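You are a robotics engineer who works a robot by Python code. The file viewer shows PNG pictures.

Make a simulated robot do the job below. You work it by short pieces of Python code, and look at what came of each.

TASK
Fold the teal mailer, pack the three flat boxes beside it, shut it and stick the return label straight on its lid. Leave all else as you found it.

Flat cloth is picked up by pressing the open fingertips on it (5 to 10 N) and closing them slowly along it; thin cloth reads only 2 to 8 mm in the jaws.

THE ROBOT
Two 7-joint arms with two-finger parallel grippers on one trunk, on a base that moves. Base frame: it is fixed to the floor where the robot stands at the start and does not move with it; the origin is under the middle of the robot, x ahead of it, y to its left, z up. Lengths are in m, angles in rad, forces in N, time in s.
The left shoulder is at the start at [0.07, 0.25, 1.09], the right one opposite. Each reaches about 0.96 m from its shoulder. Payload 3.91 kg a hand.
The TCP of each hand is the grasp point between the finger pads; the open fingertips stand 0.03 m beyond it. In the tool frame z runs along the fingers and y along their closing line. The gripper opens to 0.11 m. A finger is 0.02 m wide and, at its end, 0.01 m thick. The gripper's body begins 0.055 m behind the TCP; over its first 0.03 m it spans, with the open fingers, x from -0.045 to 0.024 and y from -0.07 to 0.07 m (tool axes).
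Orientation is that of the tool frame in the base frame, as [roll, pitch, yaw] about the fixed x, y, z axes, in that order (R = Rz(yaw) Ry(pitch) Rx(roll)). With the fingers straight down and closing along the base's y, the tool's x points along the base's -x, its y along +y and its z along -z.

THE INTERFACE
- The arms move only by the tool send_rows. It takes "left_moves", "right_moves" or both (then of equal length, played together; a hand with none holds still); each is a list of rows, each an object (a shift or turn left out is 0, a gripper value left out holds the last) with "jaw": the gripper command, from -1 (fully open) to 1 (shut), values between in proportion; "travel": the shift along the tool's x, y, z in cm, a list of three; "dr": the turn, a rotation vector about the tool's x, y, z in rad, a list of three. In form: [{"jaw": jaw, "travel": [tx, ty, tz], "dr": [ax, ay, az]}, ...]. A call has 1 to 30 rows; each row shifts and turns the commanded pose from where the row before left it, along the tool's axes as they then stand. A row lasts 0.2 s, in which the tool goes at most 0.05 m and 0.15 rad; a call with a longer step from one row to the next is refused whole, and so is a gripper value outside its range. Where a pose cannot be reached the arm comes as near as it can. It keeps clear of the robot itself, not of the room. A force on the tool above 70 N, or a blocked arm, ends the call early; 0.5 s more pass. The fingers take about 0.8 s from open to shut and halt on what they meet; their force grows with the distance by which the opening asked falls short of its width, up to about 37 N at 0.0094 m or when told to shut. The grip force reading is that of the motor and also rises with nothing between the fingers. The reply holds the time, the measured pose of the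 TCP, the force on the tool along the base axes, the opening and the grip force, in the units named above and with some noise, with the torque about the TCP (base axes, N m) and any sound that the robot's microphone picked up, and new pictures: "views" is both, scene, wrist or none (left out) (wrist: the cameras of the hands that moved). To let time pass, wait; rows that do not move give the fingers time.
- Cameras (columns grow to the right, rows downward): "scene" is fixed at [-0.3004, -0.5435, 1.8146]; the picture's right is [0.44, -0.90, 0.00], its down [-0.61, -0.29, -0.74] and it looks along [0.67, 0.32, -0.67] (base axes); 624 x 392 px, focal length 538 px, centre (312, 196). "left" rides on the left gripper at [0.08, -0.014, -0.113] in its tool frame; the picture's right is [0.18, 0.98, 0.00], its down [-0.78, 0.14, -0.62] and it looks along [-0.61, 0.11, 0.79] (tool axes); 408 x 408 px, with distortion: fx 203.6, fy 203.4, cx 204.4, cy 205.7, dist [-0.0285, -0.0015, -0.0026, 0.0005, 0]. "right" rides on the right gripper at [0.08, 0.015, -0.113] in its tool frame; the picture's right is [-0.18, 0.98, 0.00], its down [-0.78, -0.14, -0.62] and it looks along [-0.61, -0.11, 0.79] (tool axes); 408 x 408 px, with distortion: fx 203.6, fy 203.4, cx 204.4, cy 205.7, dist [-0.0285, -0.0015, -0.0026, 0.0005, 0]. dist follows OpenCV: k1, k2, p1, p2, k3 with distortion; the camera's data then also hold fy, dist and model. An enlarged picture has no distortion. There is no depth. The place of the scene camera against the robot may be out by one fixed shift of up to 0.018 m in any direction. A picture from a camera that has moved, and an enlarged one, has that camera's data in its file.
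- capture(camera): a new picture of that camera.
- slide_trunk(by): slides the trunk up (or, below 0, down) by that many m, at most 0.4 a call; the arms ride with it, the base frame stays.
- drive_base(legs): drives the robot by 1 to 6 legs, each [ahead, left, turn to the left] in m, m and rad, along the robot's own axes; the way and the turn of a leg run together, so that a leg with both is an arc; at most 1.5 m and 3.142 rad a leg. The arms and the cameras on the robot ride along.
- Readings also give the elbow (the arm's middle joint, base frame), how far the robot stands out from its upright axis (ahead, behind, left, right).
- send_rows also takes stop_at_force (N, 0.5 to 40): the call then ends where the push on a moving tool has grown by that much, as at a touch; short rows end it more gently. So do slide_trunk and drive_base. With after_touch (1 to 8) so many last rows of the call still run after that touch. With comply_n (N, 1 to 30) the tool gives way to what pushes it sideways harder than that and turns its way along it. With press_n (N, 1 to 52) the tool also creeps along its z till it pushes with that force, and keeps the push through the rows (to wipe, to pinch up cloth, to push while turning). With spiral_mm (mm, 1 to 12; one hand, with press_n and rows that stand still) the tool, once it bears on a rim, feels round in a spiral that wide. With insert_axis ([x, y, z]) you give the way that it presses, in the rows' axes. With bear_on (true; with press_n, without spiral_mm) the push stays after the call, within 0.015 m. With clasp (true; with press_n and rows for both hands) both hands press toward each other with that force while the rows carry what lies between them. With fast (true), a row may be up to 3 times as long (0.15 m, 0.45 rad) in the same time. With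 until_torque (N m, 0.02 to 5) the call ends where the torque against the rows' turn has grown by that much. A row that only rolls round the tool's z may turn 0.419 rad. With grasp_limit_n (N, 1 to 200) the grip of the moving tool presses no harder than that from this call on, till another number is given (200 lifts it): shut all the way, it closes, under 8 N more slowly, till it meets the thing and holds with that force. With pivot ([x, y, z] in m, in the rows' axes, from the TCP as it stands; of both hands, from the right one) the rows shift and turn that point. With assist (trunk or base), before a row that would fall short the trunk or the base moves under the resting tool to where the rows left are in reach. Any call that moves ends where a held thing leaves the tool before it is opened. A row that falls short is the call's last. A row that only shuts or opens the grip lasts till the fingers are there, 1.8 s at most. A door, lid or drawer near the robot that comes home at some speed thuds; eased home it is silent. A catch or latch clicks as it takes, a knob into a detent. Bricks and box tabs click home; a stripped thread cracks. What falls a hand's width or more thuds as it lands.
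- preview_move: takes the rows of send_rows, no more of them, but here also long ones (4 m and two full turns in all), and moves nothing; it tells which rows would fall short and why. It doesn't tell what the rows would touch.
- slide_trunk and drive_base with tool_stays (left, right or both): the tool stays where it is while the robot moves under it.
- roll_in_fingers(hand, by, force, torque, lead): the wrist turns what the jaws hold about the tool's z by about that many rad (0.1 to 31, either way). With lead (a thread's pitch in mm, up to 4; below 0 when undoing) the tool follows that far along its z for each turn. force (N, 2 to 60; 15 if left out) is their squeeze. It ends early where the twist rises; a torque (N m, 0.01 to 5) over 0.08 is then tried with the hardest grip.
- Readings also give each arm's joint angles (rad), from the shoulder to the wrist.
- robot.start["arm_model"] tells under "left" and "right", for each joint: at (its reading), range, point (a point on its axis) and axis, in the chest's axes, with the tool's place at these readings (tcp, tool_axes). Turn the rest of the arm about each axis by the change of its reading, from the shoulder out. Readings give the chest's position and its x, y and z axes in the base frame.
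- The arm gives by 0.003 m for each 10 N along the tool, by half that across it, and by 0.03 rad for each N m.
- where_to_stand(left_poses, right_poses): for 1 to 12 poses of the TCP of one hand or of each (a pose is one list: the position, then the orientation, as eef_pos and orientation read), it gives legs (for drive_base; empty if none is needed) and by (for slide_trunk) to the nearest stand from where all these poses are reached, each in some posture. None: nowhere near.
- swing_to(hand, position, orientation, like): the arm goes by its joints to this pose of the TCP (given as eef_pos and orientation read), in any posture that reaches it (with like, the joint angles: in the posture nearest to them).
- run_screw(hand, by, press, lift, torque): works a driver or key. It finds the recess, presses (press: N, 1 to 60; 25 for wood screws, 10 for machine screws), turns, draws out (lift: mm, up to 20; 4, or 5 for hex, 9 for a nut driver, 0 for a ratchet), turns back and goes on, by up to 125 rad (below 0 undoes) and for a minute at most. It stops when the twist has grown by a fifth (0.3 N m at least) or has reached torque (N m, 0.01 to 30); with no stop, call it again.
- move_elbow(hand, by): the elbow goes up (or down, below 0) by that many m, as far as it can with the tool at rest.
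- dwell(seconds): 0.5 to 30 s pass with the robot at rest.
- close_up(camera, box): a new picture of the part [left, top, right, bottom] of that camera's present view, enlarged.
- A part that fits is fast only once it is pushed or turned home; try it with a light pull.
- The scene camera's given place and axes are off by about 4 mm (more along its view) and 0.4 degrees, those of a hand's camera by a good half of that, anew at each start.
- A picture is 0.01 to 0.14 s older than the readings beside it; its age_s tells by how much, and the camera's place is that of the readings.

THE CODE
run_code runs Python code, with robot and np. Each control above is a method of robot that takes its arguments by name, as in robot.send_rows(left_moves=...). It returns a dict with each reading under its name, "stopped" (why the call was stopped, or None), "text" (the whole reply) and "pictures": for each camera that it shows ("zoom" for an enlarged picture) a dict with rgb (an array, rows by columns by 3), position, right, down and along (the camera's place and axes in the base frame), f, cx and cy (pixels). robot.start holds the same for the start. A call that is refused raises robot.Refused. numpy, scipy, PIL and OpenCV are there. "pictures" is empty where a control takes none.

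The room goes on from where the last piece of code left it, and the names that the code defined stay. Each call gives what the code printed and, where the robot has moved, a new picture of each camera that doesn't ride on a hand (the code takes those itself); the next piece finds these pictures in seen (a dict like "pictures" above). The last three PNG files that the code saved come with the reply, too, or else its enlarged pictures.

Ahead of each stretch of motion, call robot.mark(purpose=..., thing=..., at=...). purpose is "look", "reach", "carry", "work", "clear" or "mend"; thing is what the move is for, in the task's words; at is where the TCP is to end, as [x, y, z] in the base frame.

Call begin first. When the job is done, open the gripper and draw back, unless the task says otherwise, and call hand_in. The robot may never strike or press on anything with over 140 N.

Request:
begin()

```text
The code runs in /workdir/runs/start0.
clock: 0.0
left_eef_pos: [0.5774, -0.0342, 1.0335]
left_orientation: [3.14, -0.002, -3.141]
left_force: [-0.5, 0.5, -0.3]
left_moment: [-0.04, 0.02, 0.0]
left_finger_gap: 0.11
left_grasp_force: 0.0
left_joint angles: [1.651, 0.195, -1.321, 1.494, -1.511, 1.84, -1.824]
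left_elbow: [0.4658, 0.3083, 1.127]
right_eef_pos: [0.4175, -0.5338, 1.0995]
right_orientation: [3.139, -0.001, -3.141]
right_force: [0.6, -0.1, -0.9]
right_moment: [0.0, -0.02, 0.0]
right_finger_gap: 0.11
right_grasp_force: 0.1
right_joint angles: [0.211, 1.934, 0.047, 1.876, 1.991, -1.705, 0.304]
right_elbow: [0.0601, -0.6245, 1.2346]
trunk travel left (down, up): [-0.525, 0.415]
robot x, y, heading: [0.001, 0.0016, -0.005]
stands out: [0.625, 0.29, 0.38, 0.705]
chest position: [0.0033, -0.0024, 1.0894]
chest axes: [[1.0, 0.0, -0.0033], [0.0, 1.0, 0.0019], [0.0033, -0.0019, 1.0]]
at 0 s; pictures: scene
```

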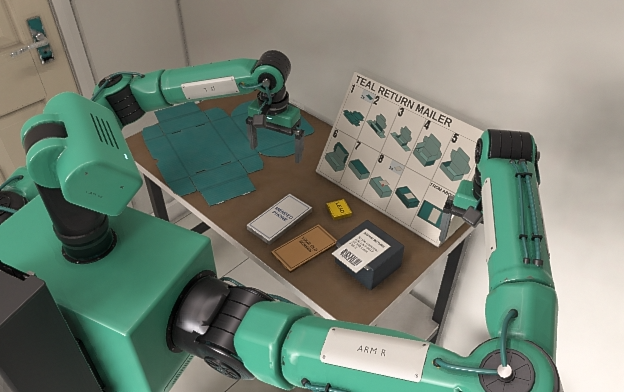

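```python
from PIL import Image
import numpy as np, cv2
def save(p,name):
    Image.fromarray(p['rgb']).save(name)
print(robot.start.keys())
r=robot.close_up(camera='scene',box=[310,60,490,250]); save(r['pictures']['zoom'],'z1.png'); print(r['text']); print({k:v for k,v in r['pictures']['zoom'].items() if k!='rgb'})
r=robot.close_up(camera='scene',box=[130,80,330,220]); save(r['pictures']['zoom'],'z2.png')
r=robot.close_up(camera='scene',box=[235,180,415,300]); save(r['pictures']['zoom'],'z3.png')
print(robot.start['arm_model'])
```

```text
dict_keys(['stopped', 'text', 'clock', 'left_eef_pos', 'left_orientation', 'left_force', 'left_moment', 'left_finger_gap', 'left_grasp_force', 'left_joint angles', 'left_elbow', 'right_eef_pos', 'right_orientation', 'right_force', 'right_moment', 'right_finger_gap', 'right_grasp_force', 'right_joint angles', 'right_elbow', 'trunk travel left (down, up)', 'robot x, y, heading', 'stands out', 'chest position', 'chest axes', 'pictures', 'arm_model'])
2.06 times; it has an f, cx and cy of its own
{'position': array([-0.3004, -0.5435,  1.8146]), 'right': array([ 0.4358, -0.9   ,  0.    ]), 'down': array([-0.6054, -0.2931, -0.7399]), 'along': array([ 0.666 ,  0.3225, -0.6727]), 'f': 1111.0, 'cx': 130.4, 'cy': 280.6, 'age_s': 0.046}
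{'left': {'at': [1.65143, 0.19548, -1.32087, 1.49453, -1.51163, 1.83993, -1.82369], 'range': [[-1.15192, 2.96706], [-0.40143, 2.56563], [-2.56563, 2.56563], [0.03491, 2.51327], [-2.86234, 2.86234], [-2.00713, 2.00713], [-3.00197, 3.00197]], 'point': [[0.0664, 0.1764, 0.0002], [0.0664, 0.252, 0.0001], [0.1837, 0.2754, 0.0099], [0.4608, 0.3108, 0.0381], [0.5085, 0.2057, 0.0712], [0.5691, -0.0289, 0.139], [0.5694, -0.029, 0.084]], 'axis': [[0.0, -1.0, 0.0019], [-0.0838, 0.0019, 0.9965], [-0.9775, -0.1944, -0.0819], [0.1291, -0.2444, -0.9611], [-0.2408, 0.9324, -0.2694], [0.9679, 0.2513, 0.0045], [-0.0053, 0.0024, 1.0]], 'slides': [False, False, False, False, False, False, False], 'tcp': [0.5701, -0.0293, -0.051], 'tool_axes': [[-1.0, -0.0011, -0.0053], [-0.0011, 1.0, -0.0024], [0.0053, -0.0024, -1.0]]}, 'right': {'at': [0.21136, 1.93313, 0.04695, 1.87658, 1.99212, -1.70571, 0.30386], 'range': [[-1.15192, 2.96706], [-0.40143, 2.56563], [-2.56563, 2.56563], [0.03491, 2.51327], [-2.86234, 2.86234], [-2.00713, 2.00713], [-3.00197, 3.00197]], 'point': [[0.0664, -0.1724, 0.0009], [0.0664, -0.248, 0.001], [0.0574, -0.3601, 0.0428], [0.0555, -0.6214, 0.1454], [0.1717, -0.6039, 0.17], [0.4094, -0.529, 0.205], [0.4097, -0.5292, 0.15]], 'axis': [[0.0, -1.0, 0.0019], [-0.977, -0.0004, -0.213], [-0.0755, -0.9344, 0.3481], [-0.2448, 0.3558, 0.9019], [0.9446, 0.2975, 0.139], [0.2998, -0.954, 0.0043], [0.0056, -0.0028, -1.0]], 'slides': [False, False, False, False, False, False, False], 'tcp': [0.4105, -0.5295, 0.015], 'tool_axes': [[-1.0, -0.0006, -0.0055], [-0.0006, 1.0, -0.0028], [0.0056, -0.0028, -1.0]]}}
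at 0 s; pictures: z1.png, z2.png, z3.png
```

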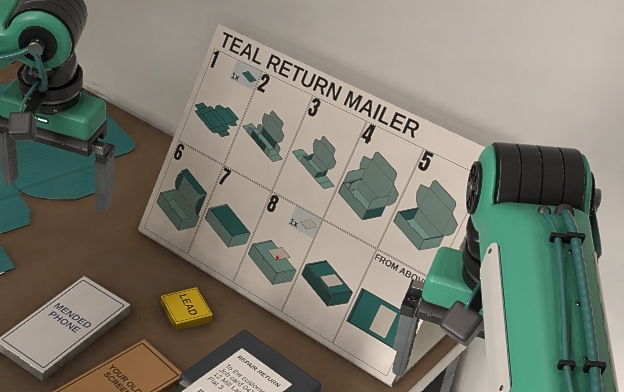

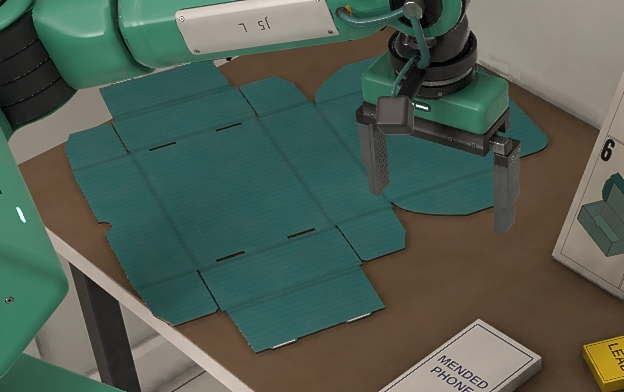

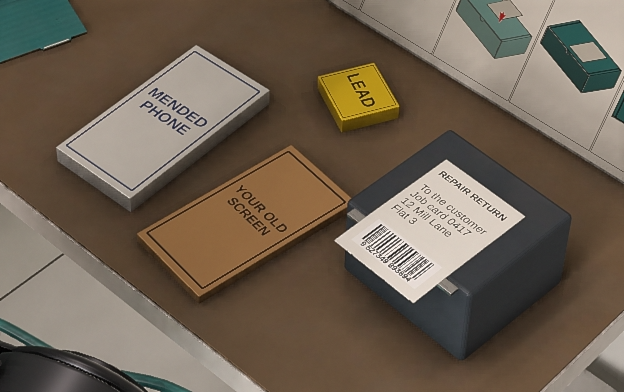

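```python
r=robot.close_up(camera='scene',box=[335,85,435,165]); save(r['pictures']['zoom'],'z1.png')
r=robot.close_up(camera='scene',box=[400,105,480,185]); save(r['pictures']['zoom'],'z2.png')
r=robot.close_up(camera='scene',box=[320,135,450,235]); save(r['pictures']['zoom'],'z3.png')
```

```text
at 0 s; pictures: z1.png, z2.png, z3.png
```

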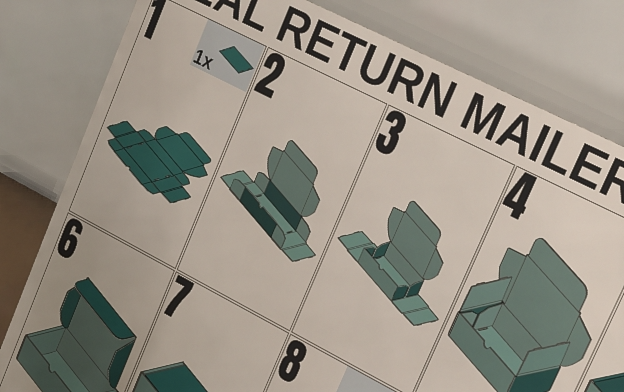

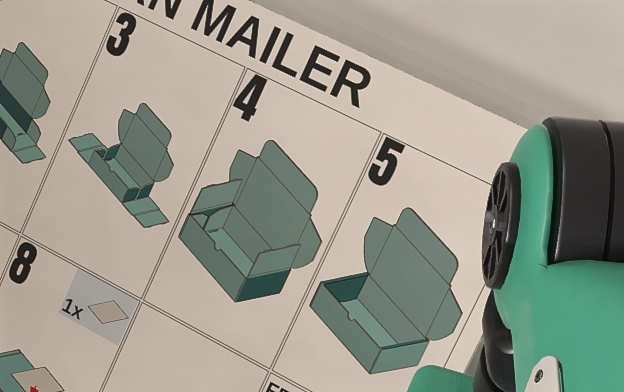

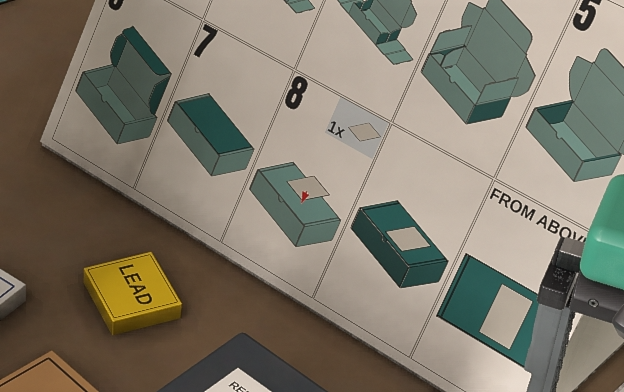

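```python
r=robot.capture(camera='left'); pl=r['pictures']['left']; save(pl,'l.png'); print({k:v for k,v in pl.items() if k!='rgb'})
r=robot.capture(camera='right'); pr=r['pictures']['right']; save(pr,'r.png'); print({k:v for k,v in pr.items() if k!='rgb'})
```

```text
{'position': array([ 0.4961, -0.0482,  1.1464]), 'right': array([-0.1798,  0.9837,  0.0015]), 'down': array([0.7771, 0.1411, 0.6134]), 'along': array([ 0.6032,  0.1114, -0.7898]), 'f': 203.6, 'cx': 204.4, 'cy': 205.7, 'fy': 203.4, 'dist': array([-0.0285, -0.0015, -0.0026,  0.0005,  0.    ]), 'model': 'radial', 'age_s': 0.031}
{'position': array([ 0.3388, -0.5206,  1.2118]), 'right': array([0.1777, 0.9841, 0.0013]), 'down': array([ 0.7764, -0.141 ,  0.6143]), 'along': array([ 0.6047, -0.1081, -0.7891]), 'f': 203.6, 'cx': 204.4, 'cy': 205.7, 'fy': 203.4, 'dist': array([-0.0285, -0.0015, -0.0026,  0.0005,  0.    ]), 'model': 'radial', 'age_s': 0.015}
at 0 s; pictures: l.png, r.png
```

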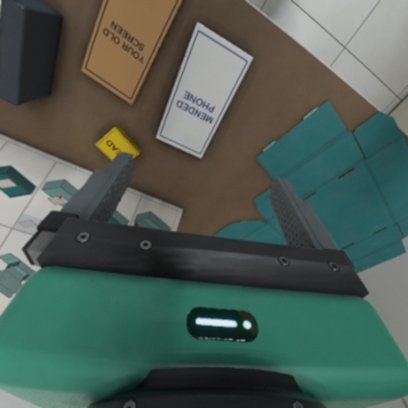

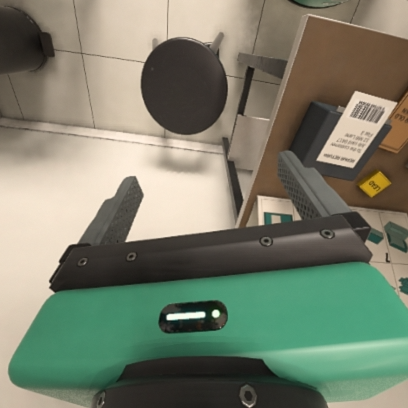

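```python
P={}
def zoom(cam,box,name):
    r=robot.close_up(camera=cam,box=box); p=r['pictures']['zoom']; save(p,name+'.png'); P[name]=p
    print(name,p['rgb'].shape,p['f'],p['cx'],p['cy'])
    return p
P['l0']=pl;P['r0']=pr;P['s0']=robot.start['pictures']['scene']
zoom('scene',[135,90,239,155],'a1')
zoom('scene',[160,148,264,213],'a2')
zoom('scene',[220,92,324,157],'a3')
```

```text
a1 (392, 624, 3) 3231.0 1062.0 637.0
a2 (392, 624, 3) 3231.0 912.0 289.0
a3 (392, 624, 3) 3231.0 552.0 625.0
at 0 s; pictures: a1.png, a2.png, a3.png
```

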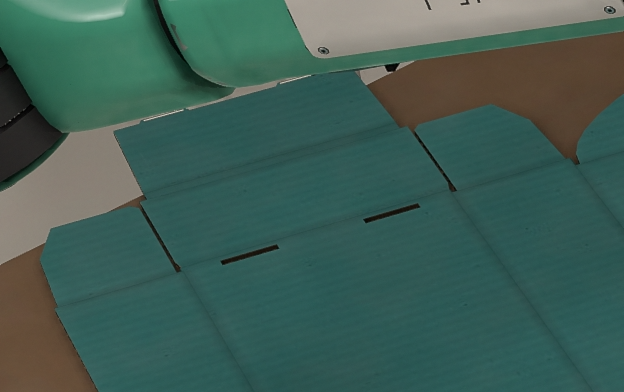

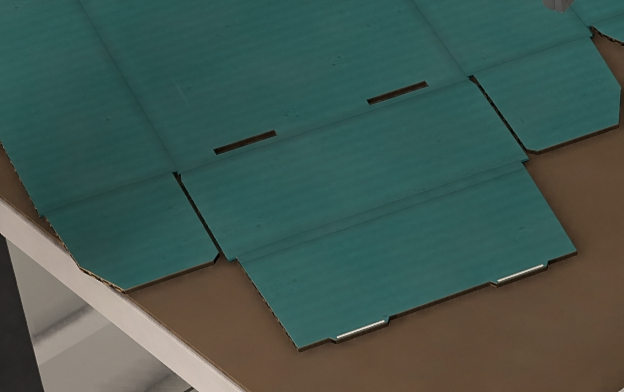

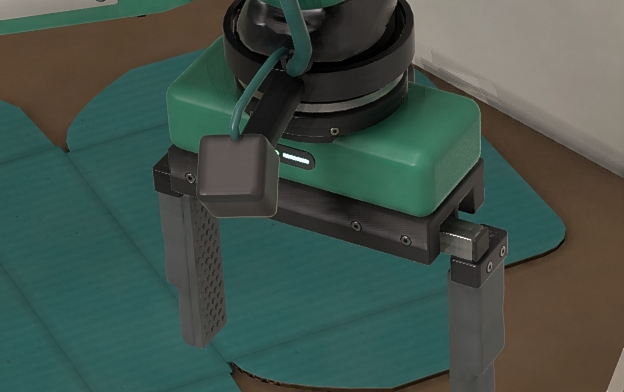

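```python
zoom('left',[240,80,408,280],'b1')
zoom('left',[60,0,260,180],'b2')
zoom('right',[270,70,408,240],'b3')
```

```text
b1 (408, 408, 3) 398.5 -29.3 255.2
b2 (408, 408, 3) 397.8 296.3 436.3
b3 (408, 408, 3) 468.5 -106.1 324.8
at 0 s; pictures: b1.png, b2.png, b3.png
```

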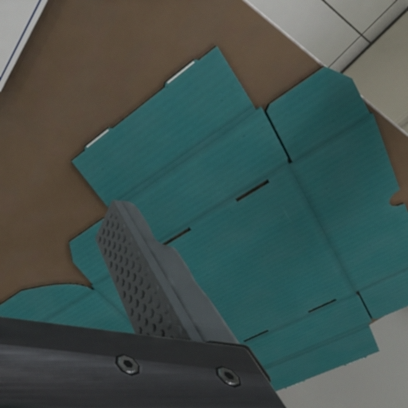

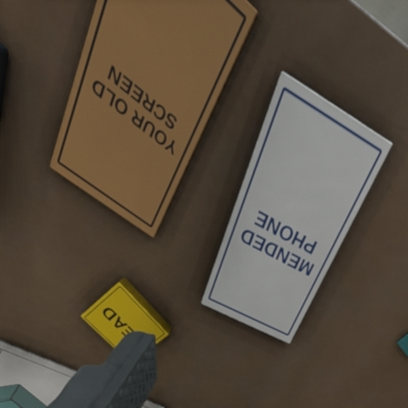

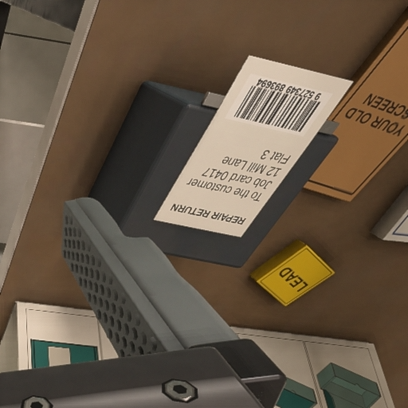

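```python
def ray(p,u,v):
    if isinstance(p,str): p=P[p]
    if 'dist' in p and p.get('dist') is not None and np.any(np.array(p['dist'])!=0):
        K=np.array([[p['f'],0,p['cx']],[0,p.get('fy',p['f']),p['cy']],[0,0,1]])
        x,y=cv2.undistortPoints(np.array([[[u,v]]],float),K,np.array(p['dist']))[0,0]
    else:
        x=(u-p['cx'])/p['f']; y=(v-p['cy'])/p.get('fy',p['f'])
    d=np.array(p['along'])+x*np.array(p['right'])+y*np.array(p['down'])
    return np.array(p['position'],float), d/np.linalg.norm(d)
def onz(p,u,v,z):
    o,d=ray(p,u,v); return o+d*(z-o[2])/d[2]
def tri(*obs):
    A=np.zeros((3,3));b=np.zeros(3);R=[]
    for p,u,v in obs:
        o,d=ray(p,u,v); M=np.eye(3)-np.outer(d,d); A+=M;b+=M@o;R.append((M,o))
    X=np.linalg.solve(A,b); return X,[round(float(np.linalg.norm(M@(X-o))),4) for M,o in R]
def proj(p,X):
    if isinstance(p,str): p=P[p]
    d=np.array(X)-np.array(p['position']); z=d@p['along']; x=d@p['right']/z;y=d@p['down']/z
    if 'dist' in p and p.get('dist') is not None:
        k1,k2,p1,p2,k3=p['dist']; r2=x*x+y*y; s=1+k1*r2+k2*r2*r2
        x,y=x*s+2*p1*x*y+p2*(r2+2*x*x), y*s+p1*(r2+2*y*y)+2*p2*x*y
    return np.array([p['cx']+p['f']*x,p['cy']+p.get('fy',p['f'])*y])
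np.set_printoptions(precision=4,suppress=True,linewidth=150)
print(P['b1'].keys())
print(tri(('a2',300,350),('b1',218,46)))
print(tri(('a2',577,252),('b1',72,161)))
print(tri(('a2',177,173),('b1',290,162)))
print(tri(('a2',215,152),('b1',268,182)))
print(tri(('a2',276,133),('b1',237,200)))
print(tri(('a1',178,270),('b1',358,292)))
print('lead', tri(('b2',121,281),('b3',302,241)))
zoom('scene',[240,185,344,250],'c1')
zoom('scene',[265,212,369,277],'c2')
zoom('scene',[318,215,422,295],'c3')
```

```text
dict_keys(['position', 'right', 'down', 'along', 'f', 'cx', 'cy', 'age_s', 'rgb'])
(array([0.5192, 0.1468, 0.8281]), [0.0082, 0.0082])
(array([0.6126, 0.0603, 0.8503]), [0.0049, 0.0049])
(array([0.5964, 0.2692, 0.8211]), [0.011, 0.011])
(array([0.618 , 0.2627, 0.8204]), [0.0109, 0.0109])
(array([0.6372, 0.2398, 0.8268]), [0.0106, 0.0106])
(array([0.7428, 0.4778, 0.8025]), [0.0116, 0.0116])
lead (array([ 0.6196, -0.1718,  0.8076]), [0.0012, 0.0012])
c1 (392, 624, 3) 3231.0 432.0 67.0
c2 (392, 624, 3) 3231.0 282.0 -95.0
c3 (392, 624, 3) 2638.7 27.8 -93.1
at 0 s; pictures: c1.png, c2.png, c3.png
```

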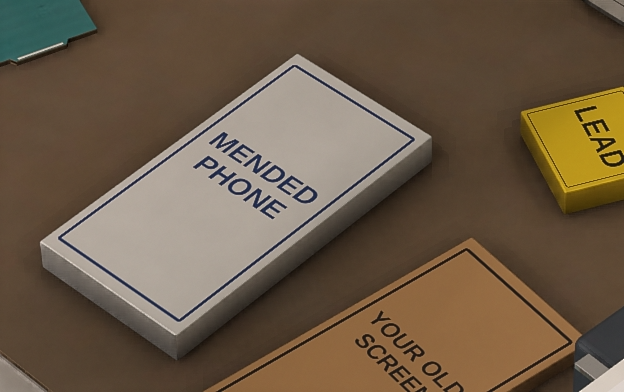

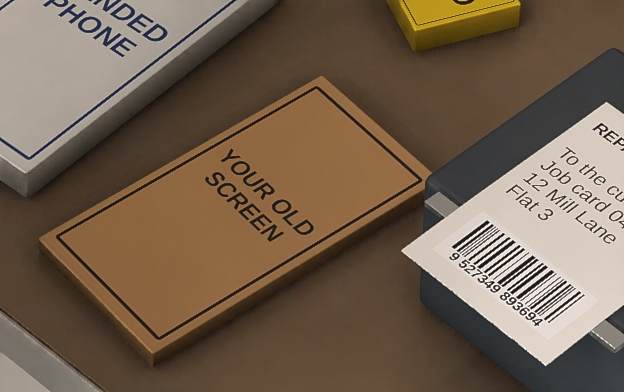

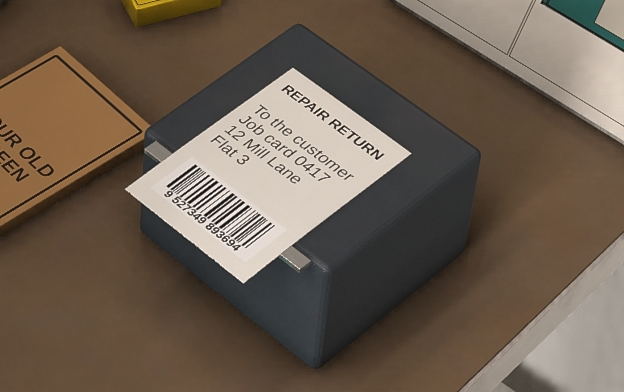

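```python
from PIL import ImageDraw
def zq(cam,box,name):
    r=robot.close_up(camera=cam,box=[int(b) for b in box]); p=r['pictures']['zoom']; P[name]=p; return p
def grid(img,step=50):
    im=Image.fromarray(img).convert('RGB'); d=ImageDraw.Draw(im)
    for x in range(0,im.width,step):
        d.line([(x,0),(x,5)],fill=(255,255,0)); d.text((x+2,5),str(x),fill=(255,255,0))
    for y in range(0,im.height,step):
        d.line([(0,y),(5,y)],fill=(255,255,0)); d.text((7,y),str(y),fill=(255,255,0))
    return im
zoom('left',[250,95,340,185],'b4')
zoom('left',[318,100,408,190],'b5')
zoom('left',[318,185,408,275],'b6')
```

```text
b4 (408, 408, 3) 898.2 -201.4 497.8
b5 (408, 408, 3) 856.9 -481.9 466.6
b6 (408, 408, 3) 857.7 -482.4 94.6
at 0 s; pictures: b4.png, b5.png, b6.png
```

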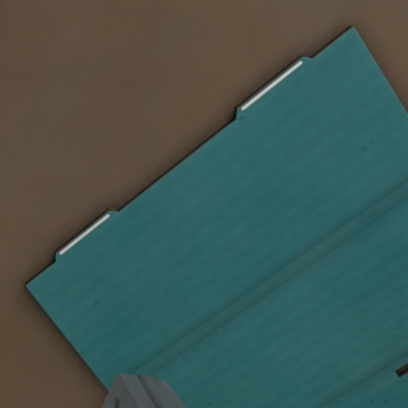

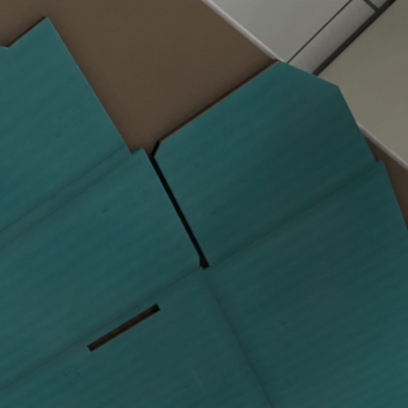

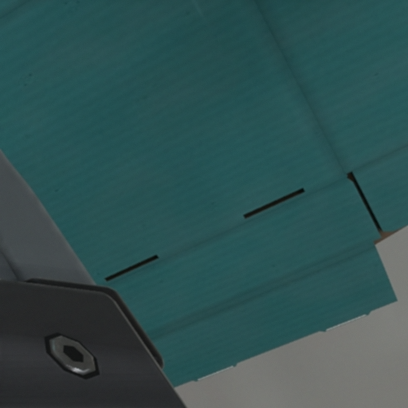

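```python
zoom('scene',[240,115,344,180],'d1')
zoom('scene',[395,180,499,245],'d2')
zoom('right',[245,185,315,255],'d3')
```

```text
d1 (392, 624, 3) 3231.0 432.0 487.0
d2 (392, 624, 3) 3231.0 -498.0 97.0
d3 (408, 408, 3) 1166.7 -232.6 119.7
at 0 s; pictures: d1.png, d2.png, d3.png
```

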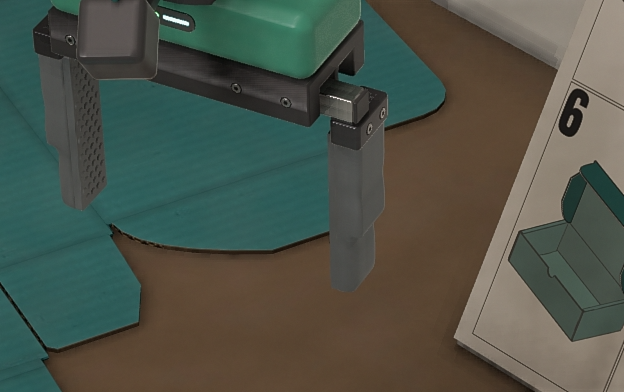

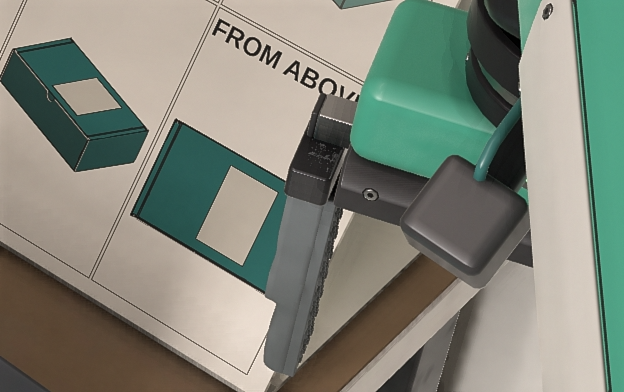

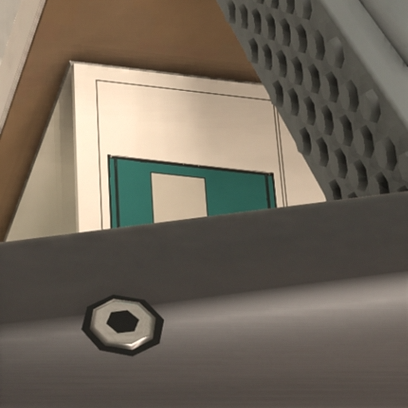

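```python
from scipy.optimize import least_squares
from scipy.spatial.transform import Rotation as Rot
def Rof(o): return Rot.from_euler('xyz',o).as_matrix()
S=robot.start
obs={
 'iw1':[('a2',300,348),('b4',353,27)],
 'iw2':[('a2',577,251),('b4',26,286)],
 'slitFR':[('a2',177,173),('b5',206,266)],
 'sl1':[('a2',215,151),('b5',158,307)],
 'sl2':[('a2',276,132),('b5',89,348)],
 'slitFL':[('a1',178,270),('b6',350,175)],
 'sl3':[('a1',221,263),('b6',304,191)],
 'sl4':[('a1',278,246),('b6',244,215)],
 'sl5':[('a1',364,221),('b6',158,257)],
 'sl6':[('a1',420,205),('b6',106,279)],
 'iwL':[('a1',114,131),('b6',397,300)],
 'phA':[('c1',297,54),('b2',290,343)],
 'phB':[('c1',432,135),('b2',202,302)],
 'phC':[('c1',176,336),('b2',282,71)],
 'phD':[('c1',41,243),('b2',392,143)],
 'scA':[('c2',321,76),('b2',153,237)],
 'scD':[('c2',39,239),('b2',257,10)],
 'lbA':[('c3',293,68),('b3',248,233)],
 'lbB':[('c3',411,154),('b3',154,219)],
 'lbC':[('c3',244,283),('b3',248,56)],
 'lbD':[('c3',125,190),('b3',353,81)],
}
def camof(n): return {'a':'s','c':'s','d':'s','b':'l'}[n[0]] if n not in('b3','d3') else 'r'
def adj(p,x):
    q=dict(p); R=Rot.from_rotvec(x[3:]).as_matrix()
    q['position']=np.array(p['position'])+x[:3]
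    for k in('right','down','along'): q[k]=R@np.array(p[k])
    return q
RL=Rof(S['left_orientation']);RR=Rof(S['right_orientation'])
known=[(np.array(S['left_eef_pos'])+RL@[0,0.06,0.03],'d1',84,203),(np.array(S['left_eef_pos'])+RL@[0,-0.06,0.03],'d1',352,286),(np.array(S['right_eef_pos'])+RR@[0,0.06,0.03],'d2',283,368)]
for X,n,u,v in known: print(proj(n,X),u,v)
names=list(obs)
X0=np.array([tri(*obs[n])[0] for n in names])
flat=['slitFR','sl1','sl2','slitFL','sl3','sl4','sl5','sl6']
def res(x):
    c={'s':x[:6],'l':x[6:12],'r':x[12:18]}; X=x[19:].reshape(-1,3); out=[]
    for i,n in enumerate(names):
        for pn,u,v in obs[n]:
            out+=list((proj(adj(P[pn],c[camof(pn)]),X[i])-[u,v])/(2.0 if camof(pn)=='s' else 1.3))
        if n in flat: out.append((X[i][2]-x[18])/0.0005)
    g=lambda k:X[names.index(k)][2]
    out+=[(g('phA')-g(k))/0.0005 for k in('phB','phC','phD')]+[(g('scA')-g('scD'))/0.0005]
    for Xk,n,u,v in known: out+=list((proj(adj(P[n],c['s']),Xk)-[u,v])/5)
    out+=list(c['s'][:3]/0.011)+list(c['s'][3:]/0.005)
    for k in 'lr': out+=list(c[k][:3]/0.002)+list(c[k][3:]/0.004)
    return np.array(out)
sol=least_squares(res,np.r_[np.zeros(18),0.8,X0.ravel()])
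print(sol.cost,sol.x[:18].reshape(3,6),sol.x[18])
for n,X in zip(names,sol.x[19:].reshape(-1,3)): print(n,X)
print(np.round(sol.fun,1))
```

```text
[112.4997 245.5446] 84 203
[376.566  327.6155] 352 286
[308.4799 407.1495] 283 368
5.689774008188393 [[ 0.0038 -0.0069 -0.0102 -0.0041  0.0058 -0.0007]
 [ 0.0016 -0.0008  0.0013 -0.0006 -0.0021  0.0007]
 [ 0.0007  0.0005  0.0008  0.0012 -0.0017  0.    ]] 0.8059838458544107
iw1 [0.5243 0.1489 0.8063]
iw2 [0.6358 0.071  0.8048]
slitFR [0.5997 0.2689 0.806 ]
sl1 [0.6209 0.2613 0.806 ]
sl2 [0.6453 0.2433 0.806 ]
slitFL [0.7325 0.4558 0.8059]
sl3 [0.7475 0.4398 0.806 ]
sl4 [0.771  0.4208 0.806 ]
sl5 [0.8111 0.3945 0.806 ]
sl6 [0.8351 0.376  0.806 ]
iwL [0.8206 0.5662 0.806 ]
phA [ 0.6478 -0.0272  0.8186]
phB [ 0.6259 -0.1054  0.8187]
phC [ 0.4731 -0.0623  0.8186]
phD [0.4948 0.0154 0.8186]
scA [ 0.5835 -0.145   0.8117]
scD [ 0.4493 -0.0811  0.8117]
lbA [ 0.5486 -0.2842  0.8909]
lbB [ 0.5285 -0.352   0.8826]
lbC [ 0.426  -0.3099  0.879 ]
lbD [ 0.4531 -0.2392  0.8789]
[-0.1 -0.1 -0.  -0.  -0.  -0.  -0.   0.  -0.3  0.1 -0.1  0.   0.1  0.4  0.3  0.2  0.2 -0.   0.1  0.4  0.1  0.2  0.   0.3 -0.3  0.2 -0.2 -0.1  0.2
 -0.6  0.  -0.4 -0.1  0.1  0.6  0.1  0.4 -0.   0.  -0.5 -0.  -0.3 -0.  -0.5  0.1 -0.4  0.1  0.1 -0.   0.1  0.   0.1 -0.2 -0.1 -0.2 -0.  -0.4  0.7
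 -0.3  0.7  0.  -0.1 -0.  -0.1  0.  -0.1 -0.  -0.1  0.2 -0.2  0.2 -0.2 -0.1  0.  -0.1  0.   0.   0.3  0.1  0.2  0.1  0.2  0.1  0.1 -0.  -0.1 -0.
 -0.  -0.  -0.1 -0.1 -0.1 -0.1  0.   0.  -0.   0.6  0.1  0.  -0.1  0.1 -0.9  0.3 -0.6 -0.9 -0.8  1.2 -0.1  0.8 -0.4  0.6 -0.2 -0.5  0.2  0.4  0.2
  0.4  0.3 -0.4  0. ]
at 0 s; pictures: none, as the robot has not moved
```

```python
CAL={'scene':sol.x[:6].copy(),'left':sol.x[6:12].copy(),'right':sol.x[12:18].copy()}
# hand-camera corrections kept in the camera's own axes
def camaxes(p): return np.array([p['right'],p['down'],p['along']]).T
CALc={}
for k,n in(('left','l0'),('right','r0')):
    A=camaxes(P[n]); CALc[k]=np.r_[A.T@CAL[k][:3],A.T@CAL[k][3:]]
def fix(p,cam):
    if cam=='scene': return adj(p,CAL['scene'])
    A=camaxes(p); return adj(p,np.r_[A@CALc[cam][:3],A@CALc[cam][3:]])
def Z(cam,box,name=None,show=True):
    r=robot.close_up(camera=cam,box=[int(round(b)) for b in box]); p=fix(r['pictures']['zoom'],cam)
    if name: 
        P[name]=p
        if show: save(p,name+'.png')
    return p
def C(cam,name=None):
    r=robot.capture(camera=cam); p=fix(r['pictures'][cam],cam)
    if name: P[name]=p; save(p,name+'.png')
    return p
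def projN(p,X):
    d=X-np.array(p['position']); z=d@p['along']; x=d@p['right']/z;y=d@p['down']/z
    if p.get('dist') is not None:
        k1,k2,p1,p2,k3=p['dist']; r2=x*x+y*y; s=1+k1*r2+k2*r2*r2
        x,y=x*s+2*p1*x*y+p2*(r2+2*x*x), y*s+p1*(r2+2*y*y)+2*p2*x*y
    return np.stack([p['cx']+p['f']*x,p['cy']+p.get('fy',p['f'])*y],-1),z
def ortho(pics,O,ex,ey,xr,yr,res=0.0005):
    xs=np.arange(xr[0],xr[1],res); ys=np.arange(yr[1],yr[0],-res)
    X=np.array(O)+xs[None,:,None]*np.array(ex)+ys[:,None,None]*np.array(ey)
    out=np.zeros((len(ys),len(xs),3),np.uint8)
    for p in pics:
        uv,z=projN(p,X); h,w=p['rgb'].shape[:2]
        m=(uv[...,0]>=1)&(uv[...,0]<w-1)&(uv[...,1]>=1)&(uv[...,1]<h-1)&(z>0)
        im=cv2.remap(np.ascontiguousarray(p['rgb']),(uv[...,0]).astype(np.float32),(uv[...,1]).astype(np.float32),cv2.INTER_LINEAR)
        out[m]=im[m]
    return out
def axes(out,xr,yr,res,step=0.02,gain=1.0):
    im=Image.fromarray(np.clip(out*gain,0,255).astype(np.uint8)); d=ImageDraw.Draw(im)
    for x in np.arange(np.ceil(xr[0]/step)*step,xr[1],step):
        u=(x-xr[0])/res; d.line([(u,0),(u,6)],fill=(255,255,0)); d.text((u-8,7),'%d'%round(x*1000),fill=(255,255,0))
        for y in np.arange(np.ceil(yr[0]/step)*step,yr[1],step):
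            v=(yr[1]-y)/res; d.point([(u,v),(u+1,v),(u-1,v),(u,v+1),(u,v-1)],fill=(255,255,0))
    for y in np.arange(np.ceil(yr[0]/step)*step,yr[1],step):
        v=(yr[1]-y)/res; d.line([(0,v),(6,v)],fill=(255,255,0)); d.text((8,v-5),'%d'%round(y*1000),fill=(255,255,0))
    return im
def tiles(cam,box,w=104,h=65):
    L=[]
    for y in range(box[1],box[3],h-4):
        for x in range(box[0],box[2],w-4):
            L.append(Z(cam,[x,y,x+w,y+h]))
    return L
T0=tiles('scene',[115,80,400,300])
XS=dict(zip(names,sol.x[19:].reshape(-1,3)))
eu=XS['slitFR']-XS['slitFL']; eu[2]=0; W=np.linalg.norm(eu); eu/=W   # u: to the right as seen from the front
ev=np.cross([0,0,1],eu)
print(eu,ev,W,np.degrees(np.arctan2(ev[1],ev[0])))
O=(XS['slitFR']+XS['slitFL'])/2+ev*0.07
xr=(-0.28,0.28);yr=(-0.18,0.38)
out=ortho(T0,O,eu,ev,xr,yr,0.0005); axes(out,xr,yr,0.0005,gain=1.7).save('o1.png'); print(O)
```

```text
[-0.5792 -0.8152  0.    ] [ 0.8152 -0.5792  0.    ] 0.22927348975588321 -35.39277943254888
[0.7231 0.3218 0.806 ]
at 0 s; pictures: o1.png
```

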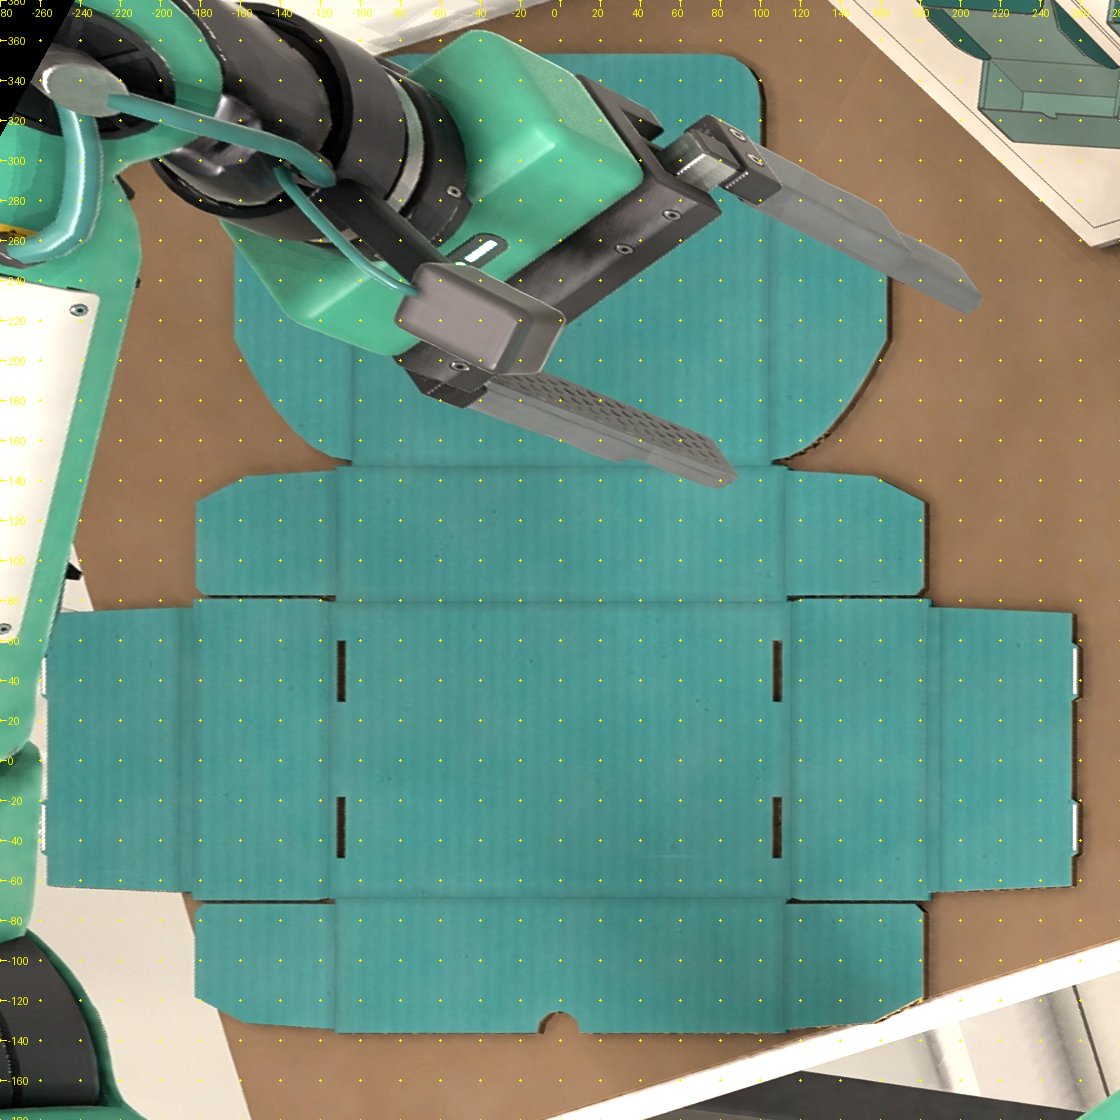

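```python
O=O+ev*0.005
print(O)
T1=[fix(P['s0'],'scene')]+tiles('scene',[100,60,500,330])
xr=(-0.4,0.9);yr=(-0.3,0.7)
out=ortho(T1,[O[0],O[1],0.803],eu,ev,xr,yr,0.001); axes(out,xr,yr,0.001,step=0.05,gain=1.4).save('o1.png')
def toB(X): 
    d=np.array(X)-O; return np.array([d@eu,d@ev,d[2]])
print('robot',toB([0,0,0.806]),'shL',toB([0.07,0.25,1.09]),'shR',toB([0.07,-0.25,1.09]))
xr=(-0.1,0.4);yr=(-0.2,0.3)
```

```text
[0.7272 0.319  0.806 ]
robot [ 0.6812 -0.4081  0.    ] shL [ 0.4369 -0.4958  0.284 ] shR [ 0.8445 -0.2062  0.284 ]
at 0 s; pictures: o1.png
```

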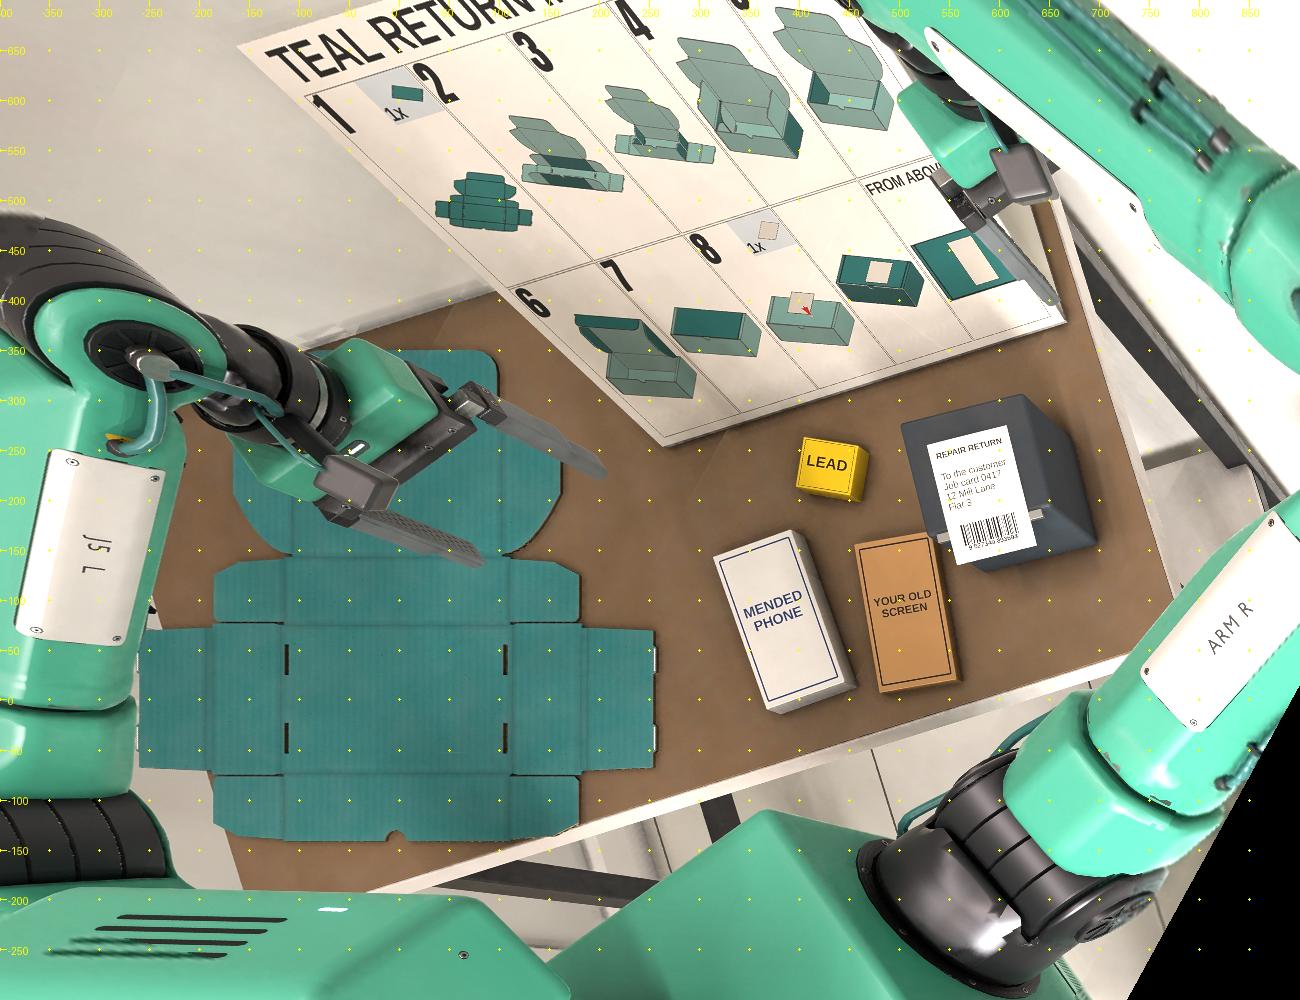

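```python
a=Z('left',[80,140,148,208]);b=Z('left',[250,165,318,233]);c=Z('right',[90,165,158,233]);d=Z('right',[260,135,328,203])
Image.fromarray(np.vstack([np.hstack([a['rgb'],b['rgb']]),np.hstack([c['rgb'],d['rgb']])])).point(lambda x:min(255,int(x*1.5))).save('f1.png')
Z('scene',[0,0,312,196],'g1'); Z('scene',[0,120,312,316],'g2')
```

```text
at 0 s; pictures: f1.png, g1.png, g2.png
```

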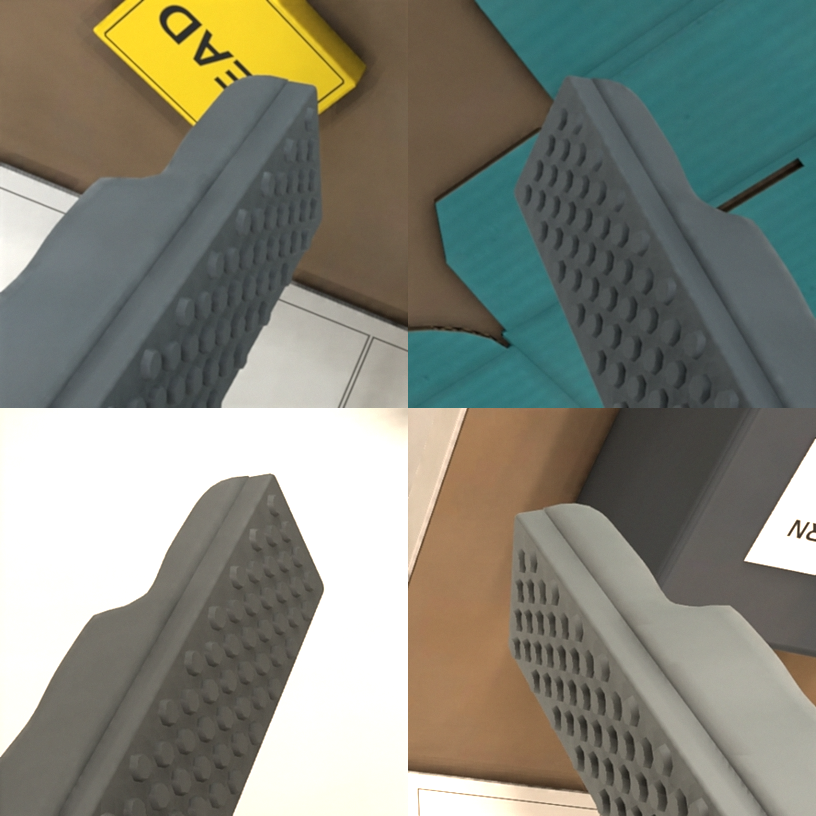

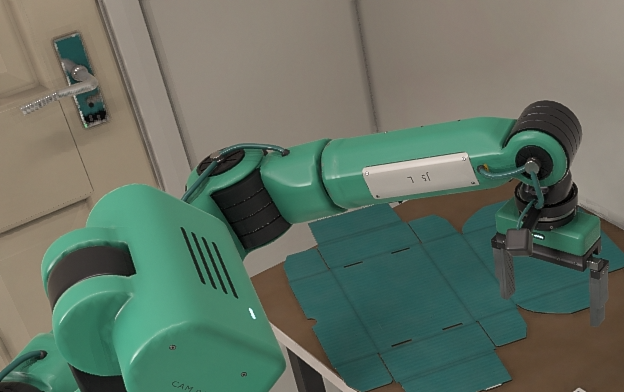

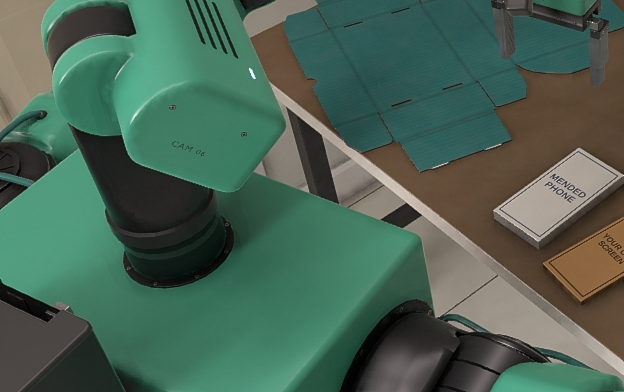

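```python
P['r0f']=fix(P['r0'],'right');P['l0f']=fix(P['l0'],'left')
a=onz('r0f',0,124,0);b=onz('r0f',220,150,0);print('back wall foot',a,b,toB(a),toB(b))
n=np.cross(b-a,[0,0,1]);n/=np.linalg.norm(n)
for uv in[(360,0),(378,120)]:
    o,d=ray('g1',*uv);X=o+d*((a-o)@n)/(d@n);print('corner',X,toB(X))
for z in(0.95,1.05):print('handle',toB(onz('g1',72,72,z)))
Z('right',[200,0,408,120],'g1'); Z('left',[230,0,408,150],'g2')
```

```text
back wall foot [ 0.4553 -1.767   0.    ] [ 0.8559 -0.5111  0.    ] [ 1.8579  0.9865 -0.806 ] [ 0.6021  0.5857 -0.806 ]
corner [1.2559 0.7425 0.9847] [-0.6515  0.1856  0.1787]
corner [1.2583 0.75   0.7364] [-0.659   0.1832 -0.0696]
handle [-0.6808 -0.326   0.144 ]
handle [-0.4487 -0.3266  0.244 ]
at 0 s; pictures: g1.png, g2.png
```

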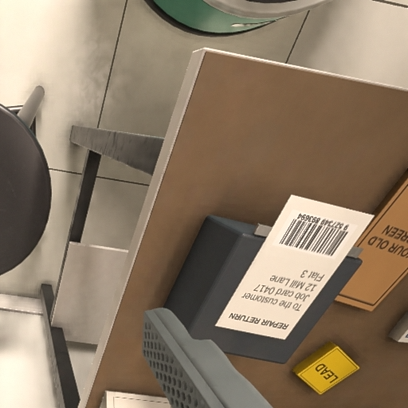

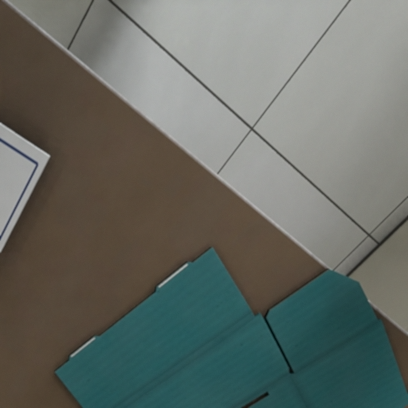

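```python
ang=np.arctan2(n[1],n[0]); print(np.degrees(ang))
ed=np.array([np.cos(ang),np.sin(ang),0]); el=np.array([-ed[1],ed[0],0])
def toR(X): X=np.array(X); return np.array([X@ed,X@el,X[2]])
for uv in[(408,223),(345,275),(408,200),(333,270)]: print('door foot',toR(onz('g2',*uv,0)))
for uv in[(0,0),(220,173),(408,340)]: print('table front',toR(onz('g2',*uv,0.803)))
for uv in[(203,50),(408,88),(85,400)]: print('table R',toR(onz('g1',*uv,0.803)))
for z in(0.03,0.15):
  for uv in[(150,3),(190,26),(230,33),(290,23),(335,10)]:
    X=onz('g1',*uv,z);print('base',z,X,np.hypot(X[0],X[1]))
print('blank',toR(O))
AM=robot.start['arm_model']
def fk(side,q,full=False):
    m=AM[side]; R=np.eye(3); t=np.zeros(3); pts=[];axs=[]
    for i in range(7):
        p=R@np.array(m['point'][i])+t; a=np.array(m['axis'][i]); a=R@(a/np.linalg.norm(a))
        pts.append(p);axs.append(a)
        Ri=Rot.from_rotvec(a*(q[i]-m['at'][i])).as_matrix()
        R=Ri@R; t=Ri@(t-p)+p
    pos=R@np.array(m['tcp'])+t; Rt=R@np.array(m['tool_axes']).T
    return (pos,Rt,np.array(pts),np.array(axs)) if full else (pos,Rt)
for s in('left','right'):
    p,Rt,pts,axs=fk(s,S[s+'_joint angles'],True)
    print(np.array(S['chest position'])+np.array(S['chest axes']).T@p,S[s+'_eef_pos'],np.linalg.norm(pts[3]-pts[1]),np.linalg.norm(pts[5]-pts[3]),np.linalg.norm(p-pts[5]))
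```

```text
-17.69309393891751
door foot [0.1225 1.1258 0.    ]
door foot [0.2605 1.1063 0.    ]
door foot [0.0966 1.0781 0.    ]
door foot [0.2673 1.069  0.    ]
table front [0.423  0.1032 0.803 ]
table front [0.4206 0.2723 0.803 ]
table front [0.4266 0.4988 0.803 ]
table R [ 0.4191 -0.2431  0.803 ]
table R [ 0.4186 -0.063   0.803 ]
table R [ 0.7691 -0.2478  0.803 ]
base 0.03 [ 0.2011 -0.1786  0.03  ] 0.2689751200717191
base 0.03 [ 0.2531 -0.0888  0.03  ] 0.26818970082455773
base 0.03 [0.2806 0.0012 0.03  ] 0.28056465501373357
base 0.03 [0.2877 0.13   0.03  ] 0.31570487404136177
base 0.03 [0.2839 0.2217 0.03  ] 0.36019581296889486
base 0.15 [ 0.2151 -0.2133  0.15  ] 0.30294332738870133
base 0.15 [ 0.2618 -0.1326  0.15  ] 0.2934818213116549
base 0.15 [ 0.2865 -0.0517  0.15  ] 0.29116425978326915
base 0.15 [0.293 0.064 0.15 ] 0.29987319576198795
base 0.15 [0.2895 0.1464 0.15  ] 0.32445078534121785
blank [0.5959 0.5249 0.806 ]
[ 0.5731 -0.0318  1.0362] [0.5774, -0.0342, 1.0335] 0.4005656001819023 0.37054795959547443 0.19000305260819877
[ 0.4141 -0.5323  1.1023] [0.4175, -0.5338, 1.0995] 0.400496853970961 0.3705875450290179 0.19000384206744889
at 0 s; pictures: none, as the robot has not moved
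```

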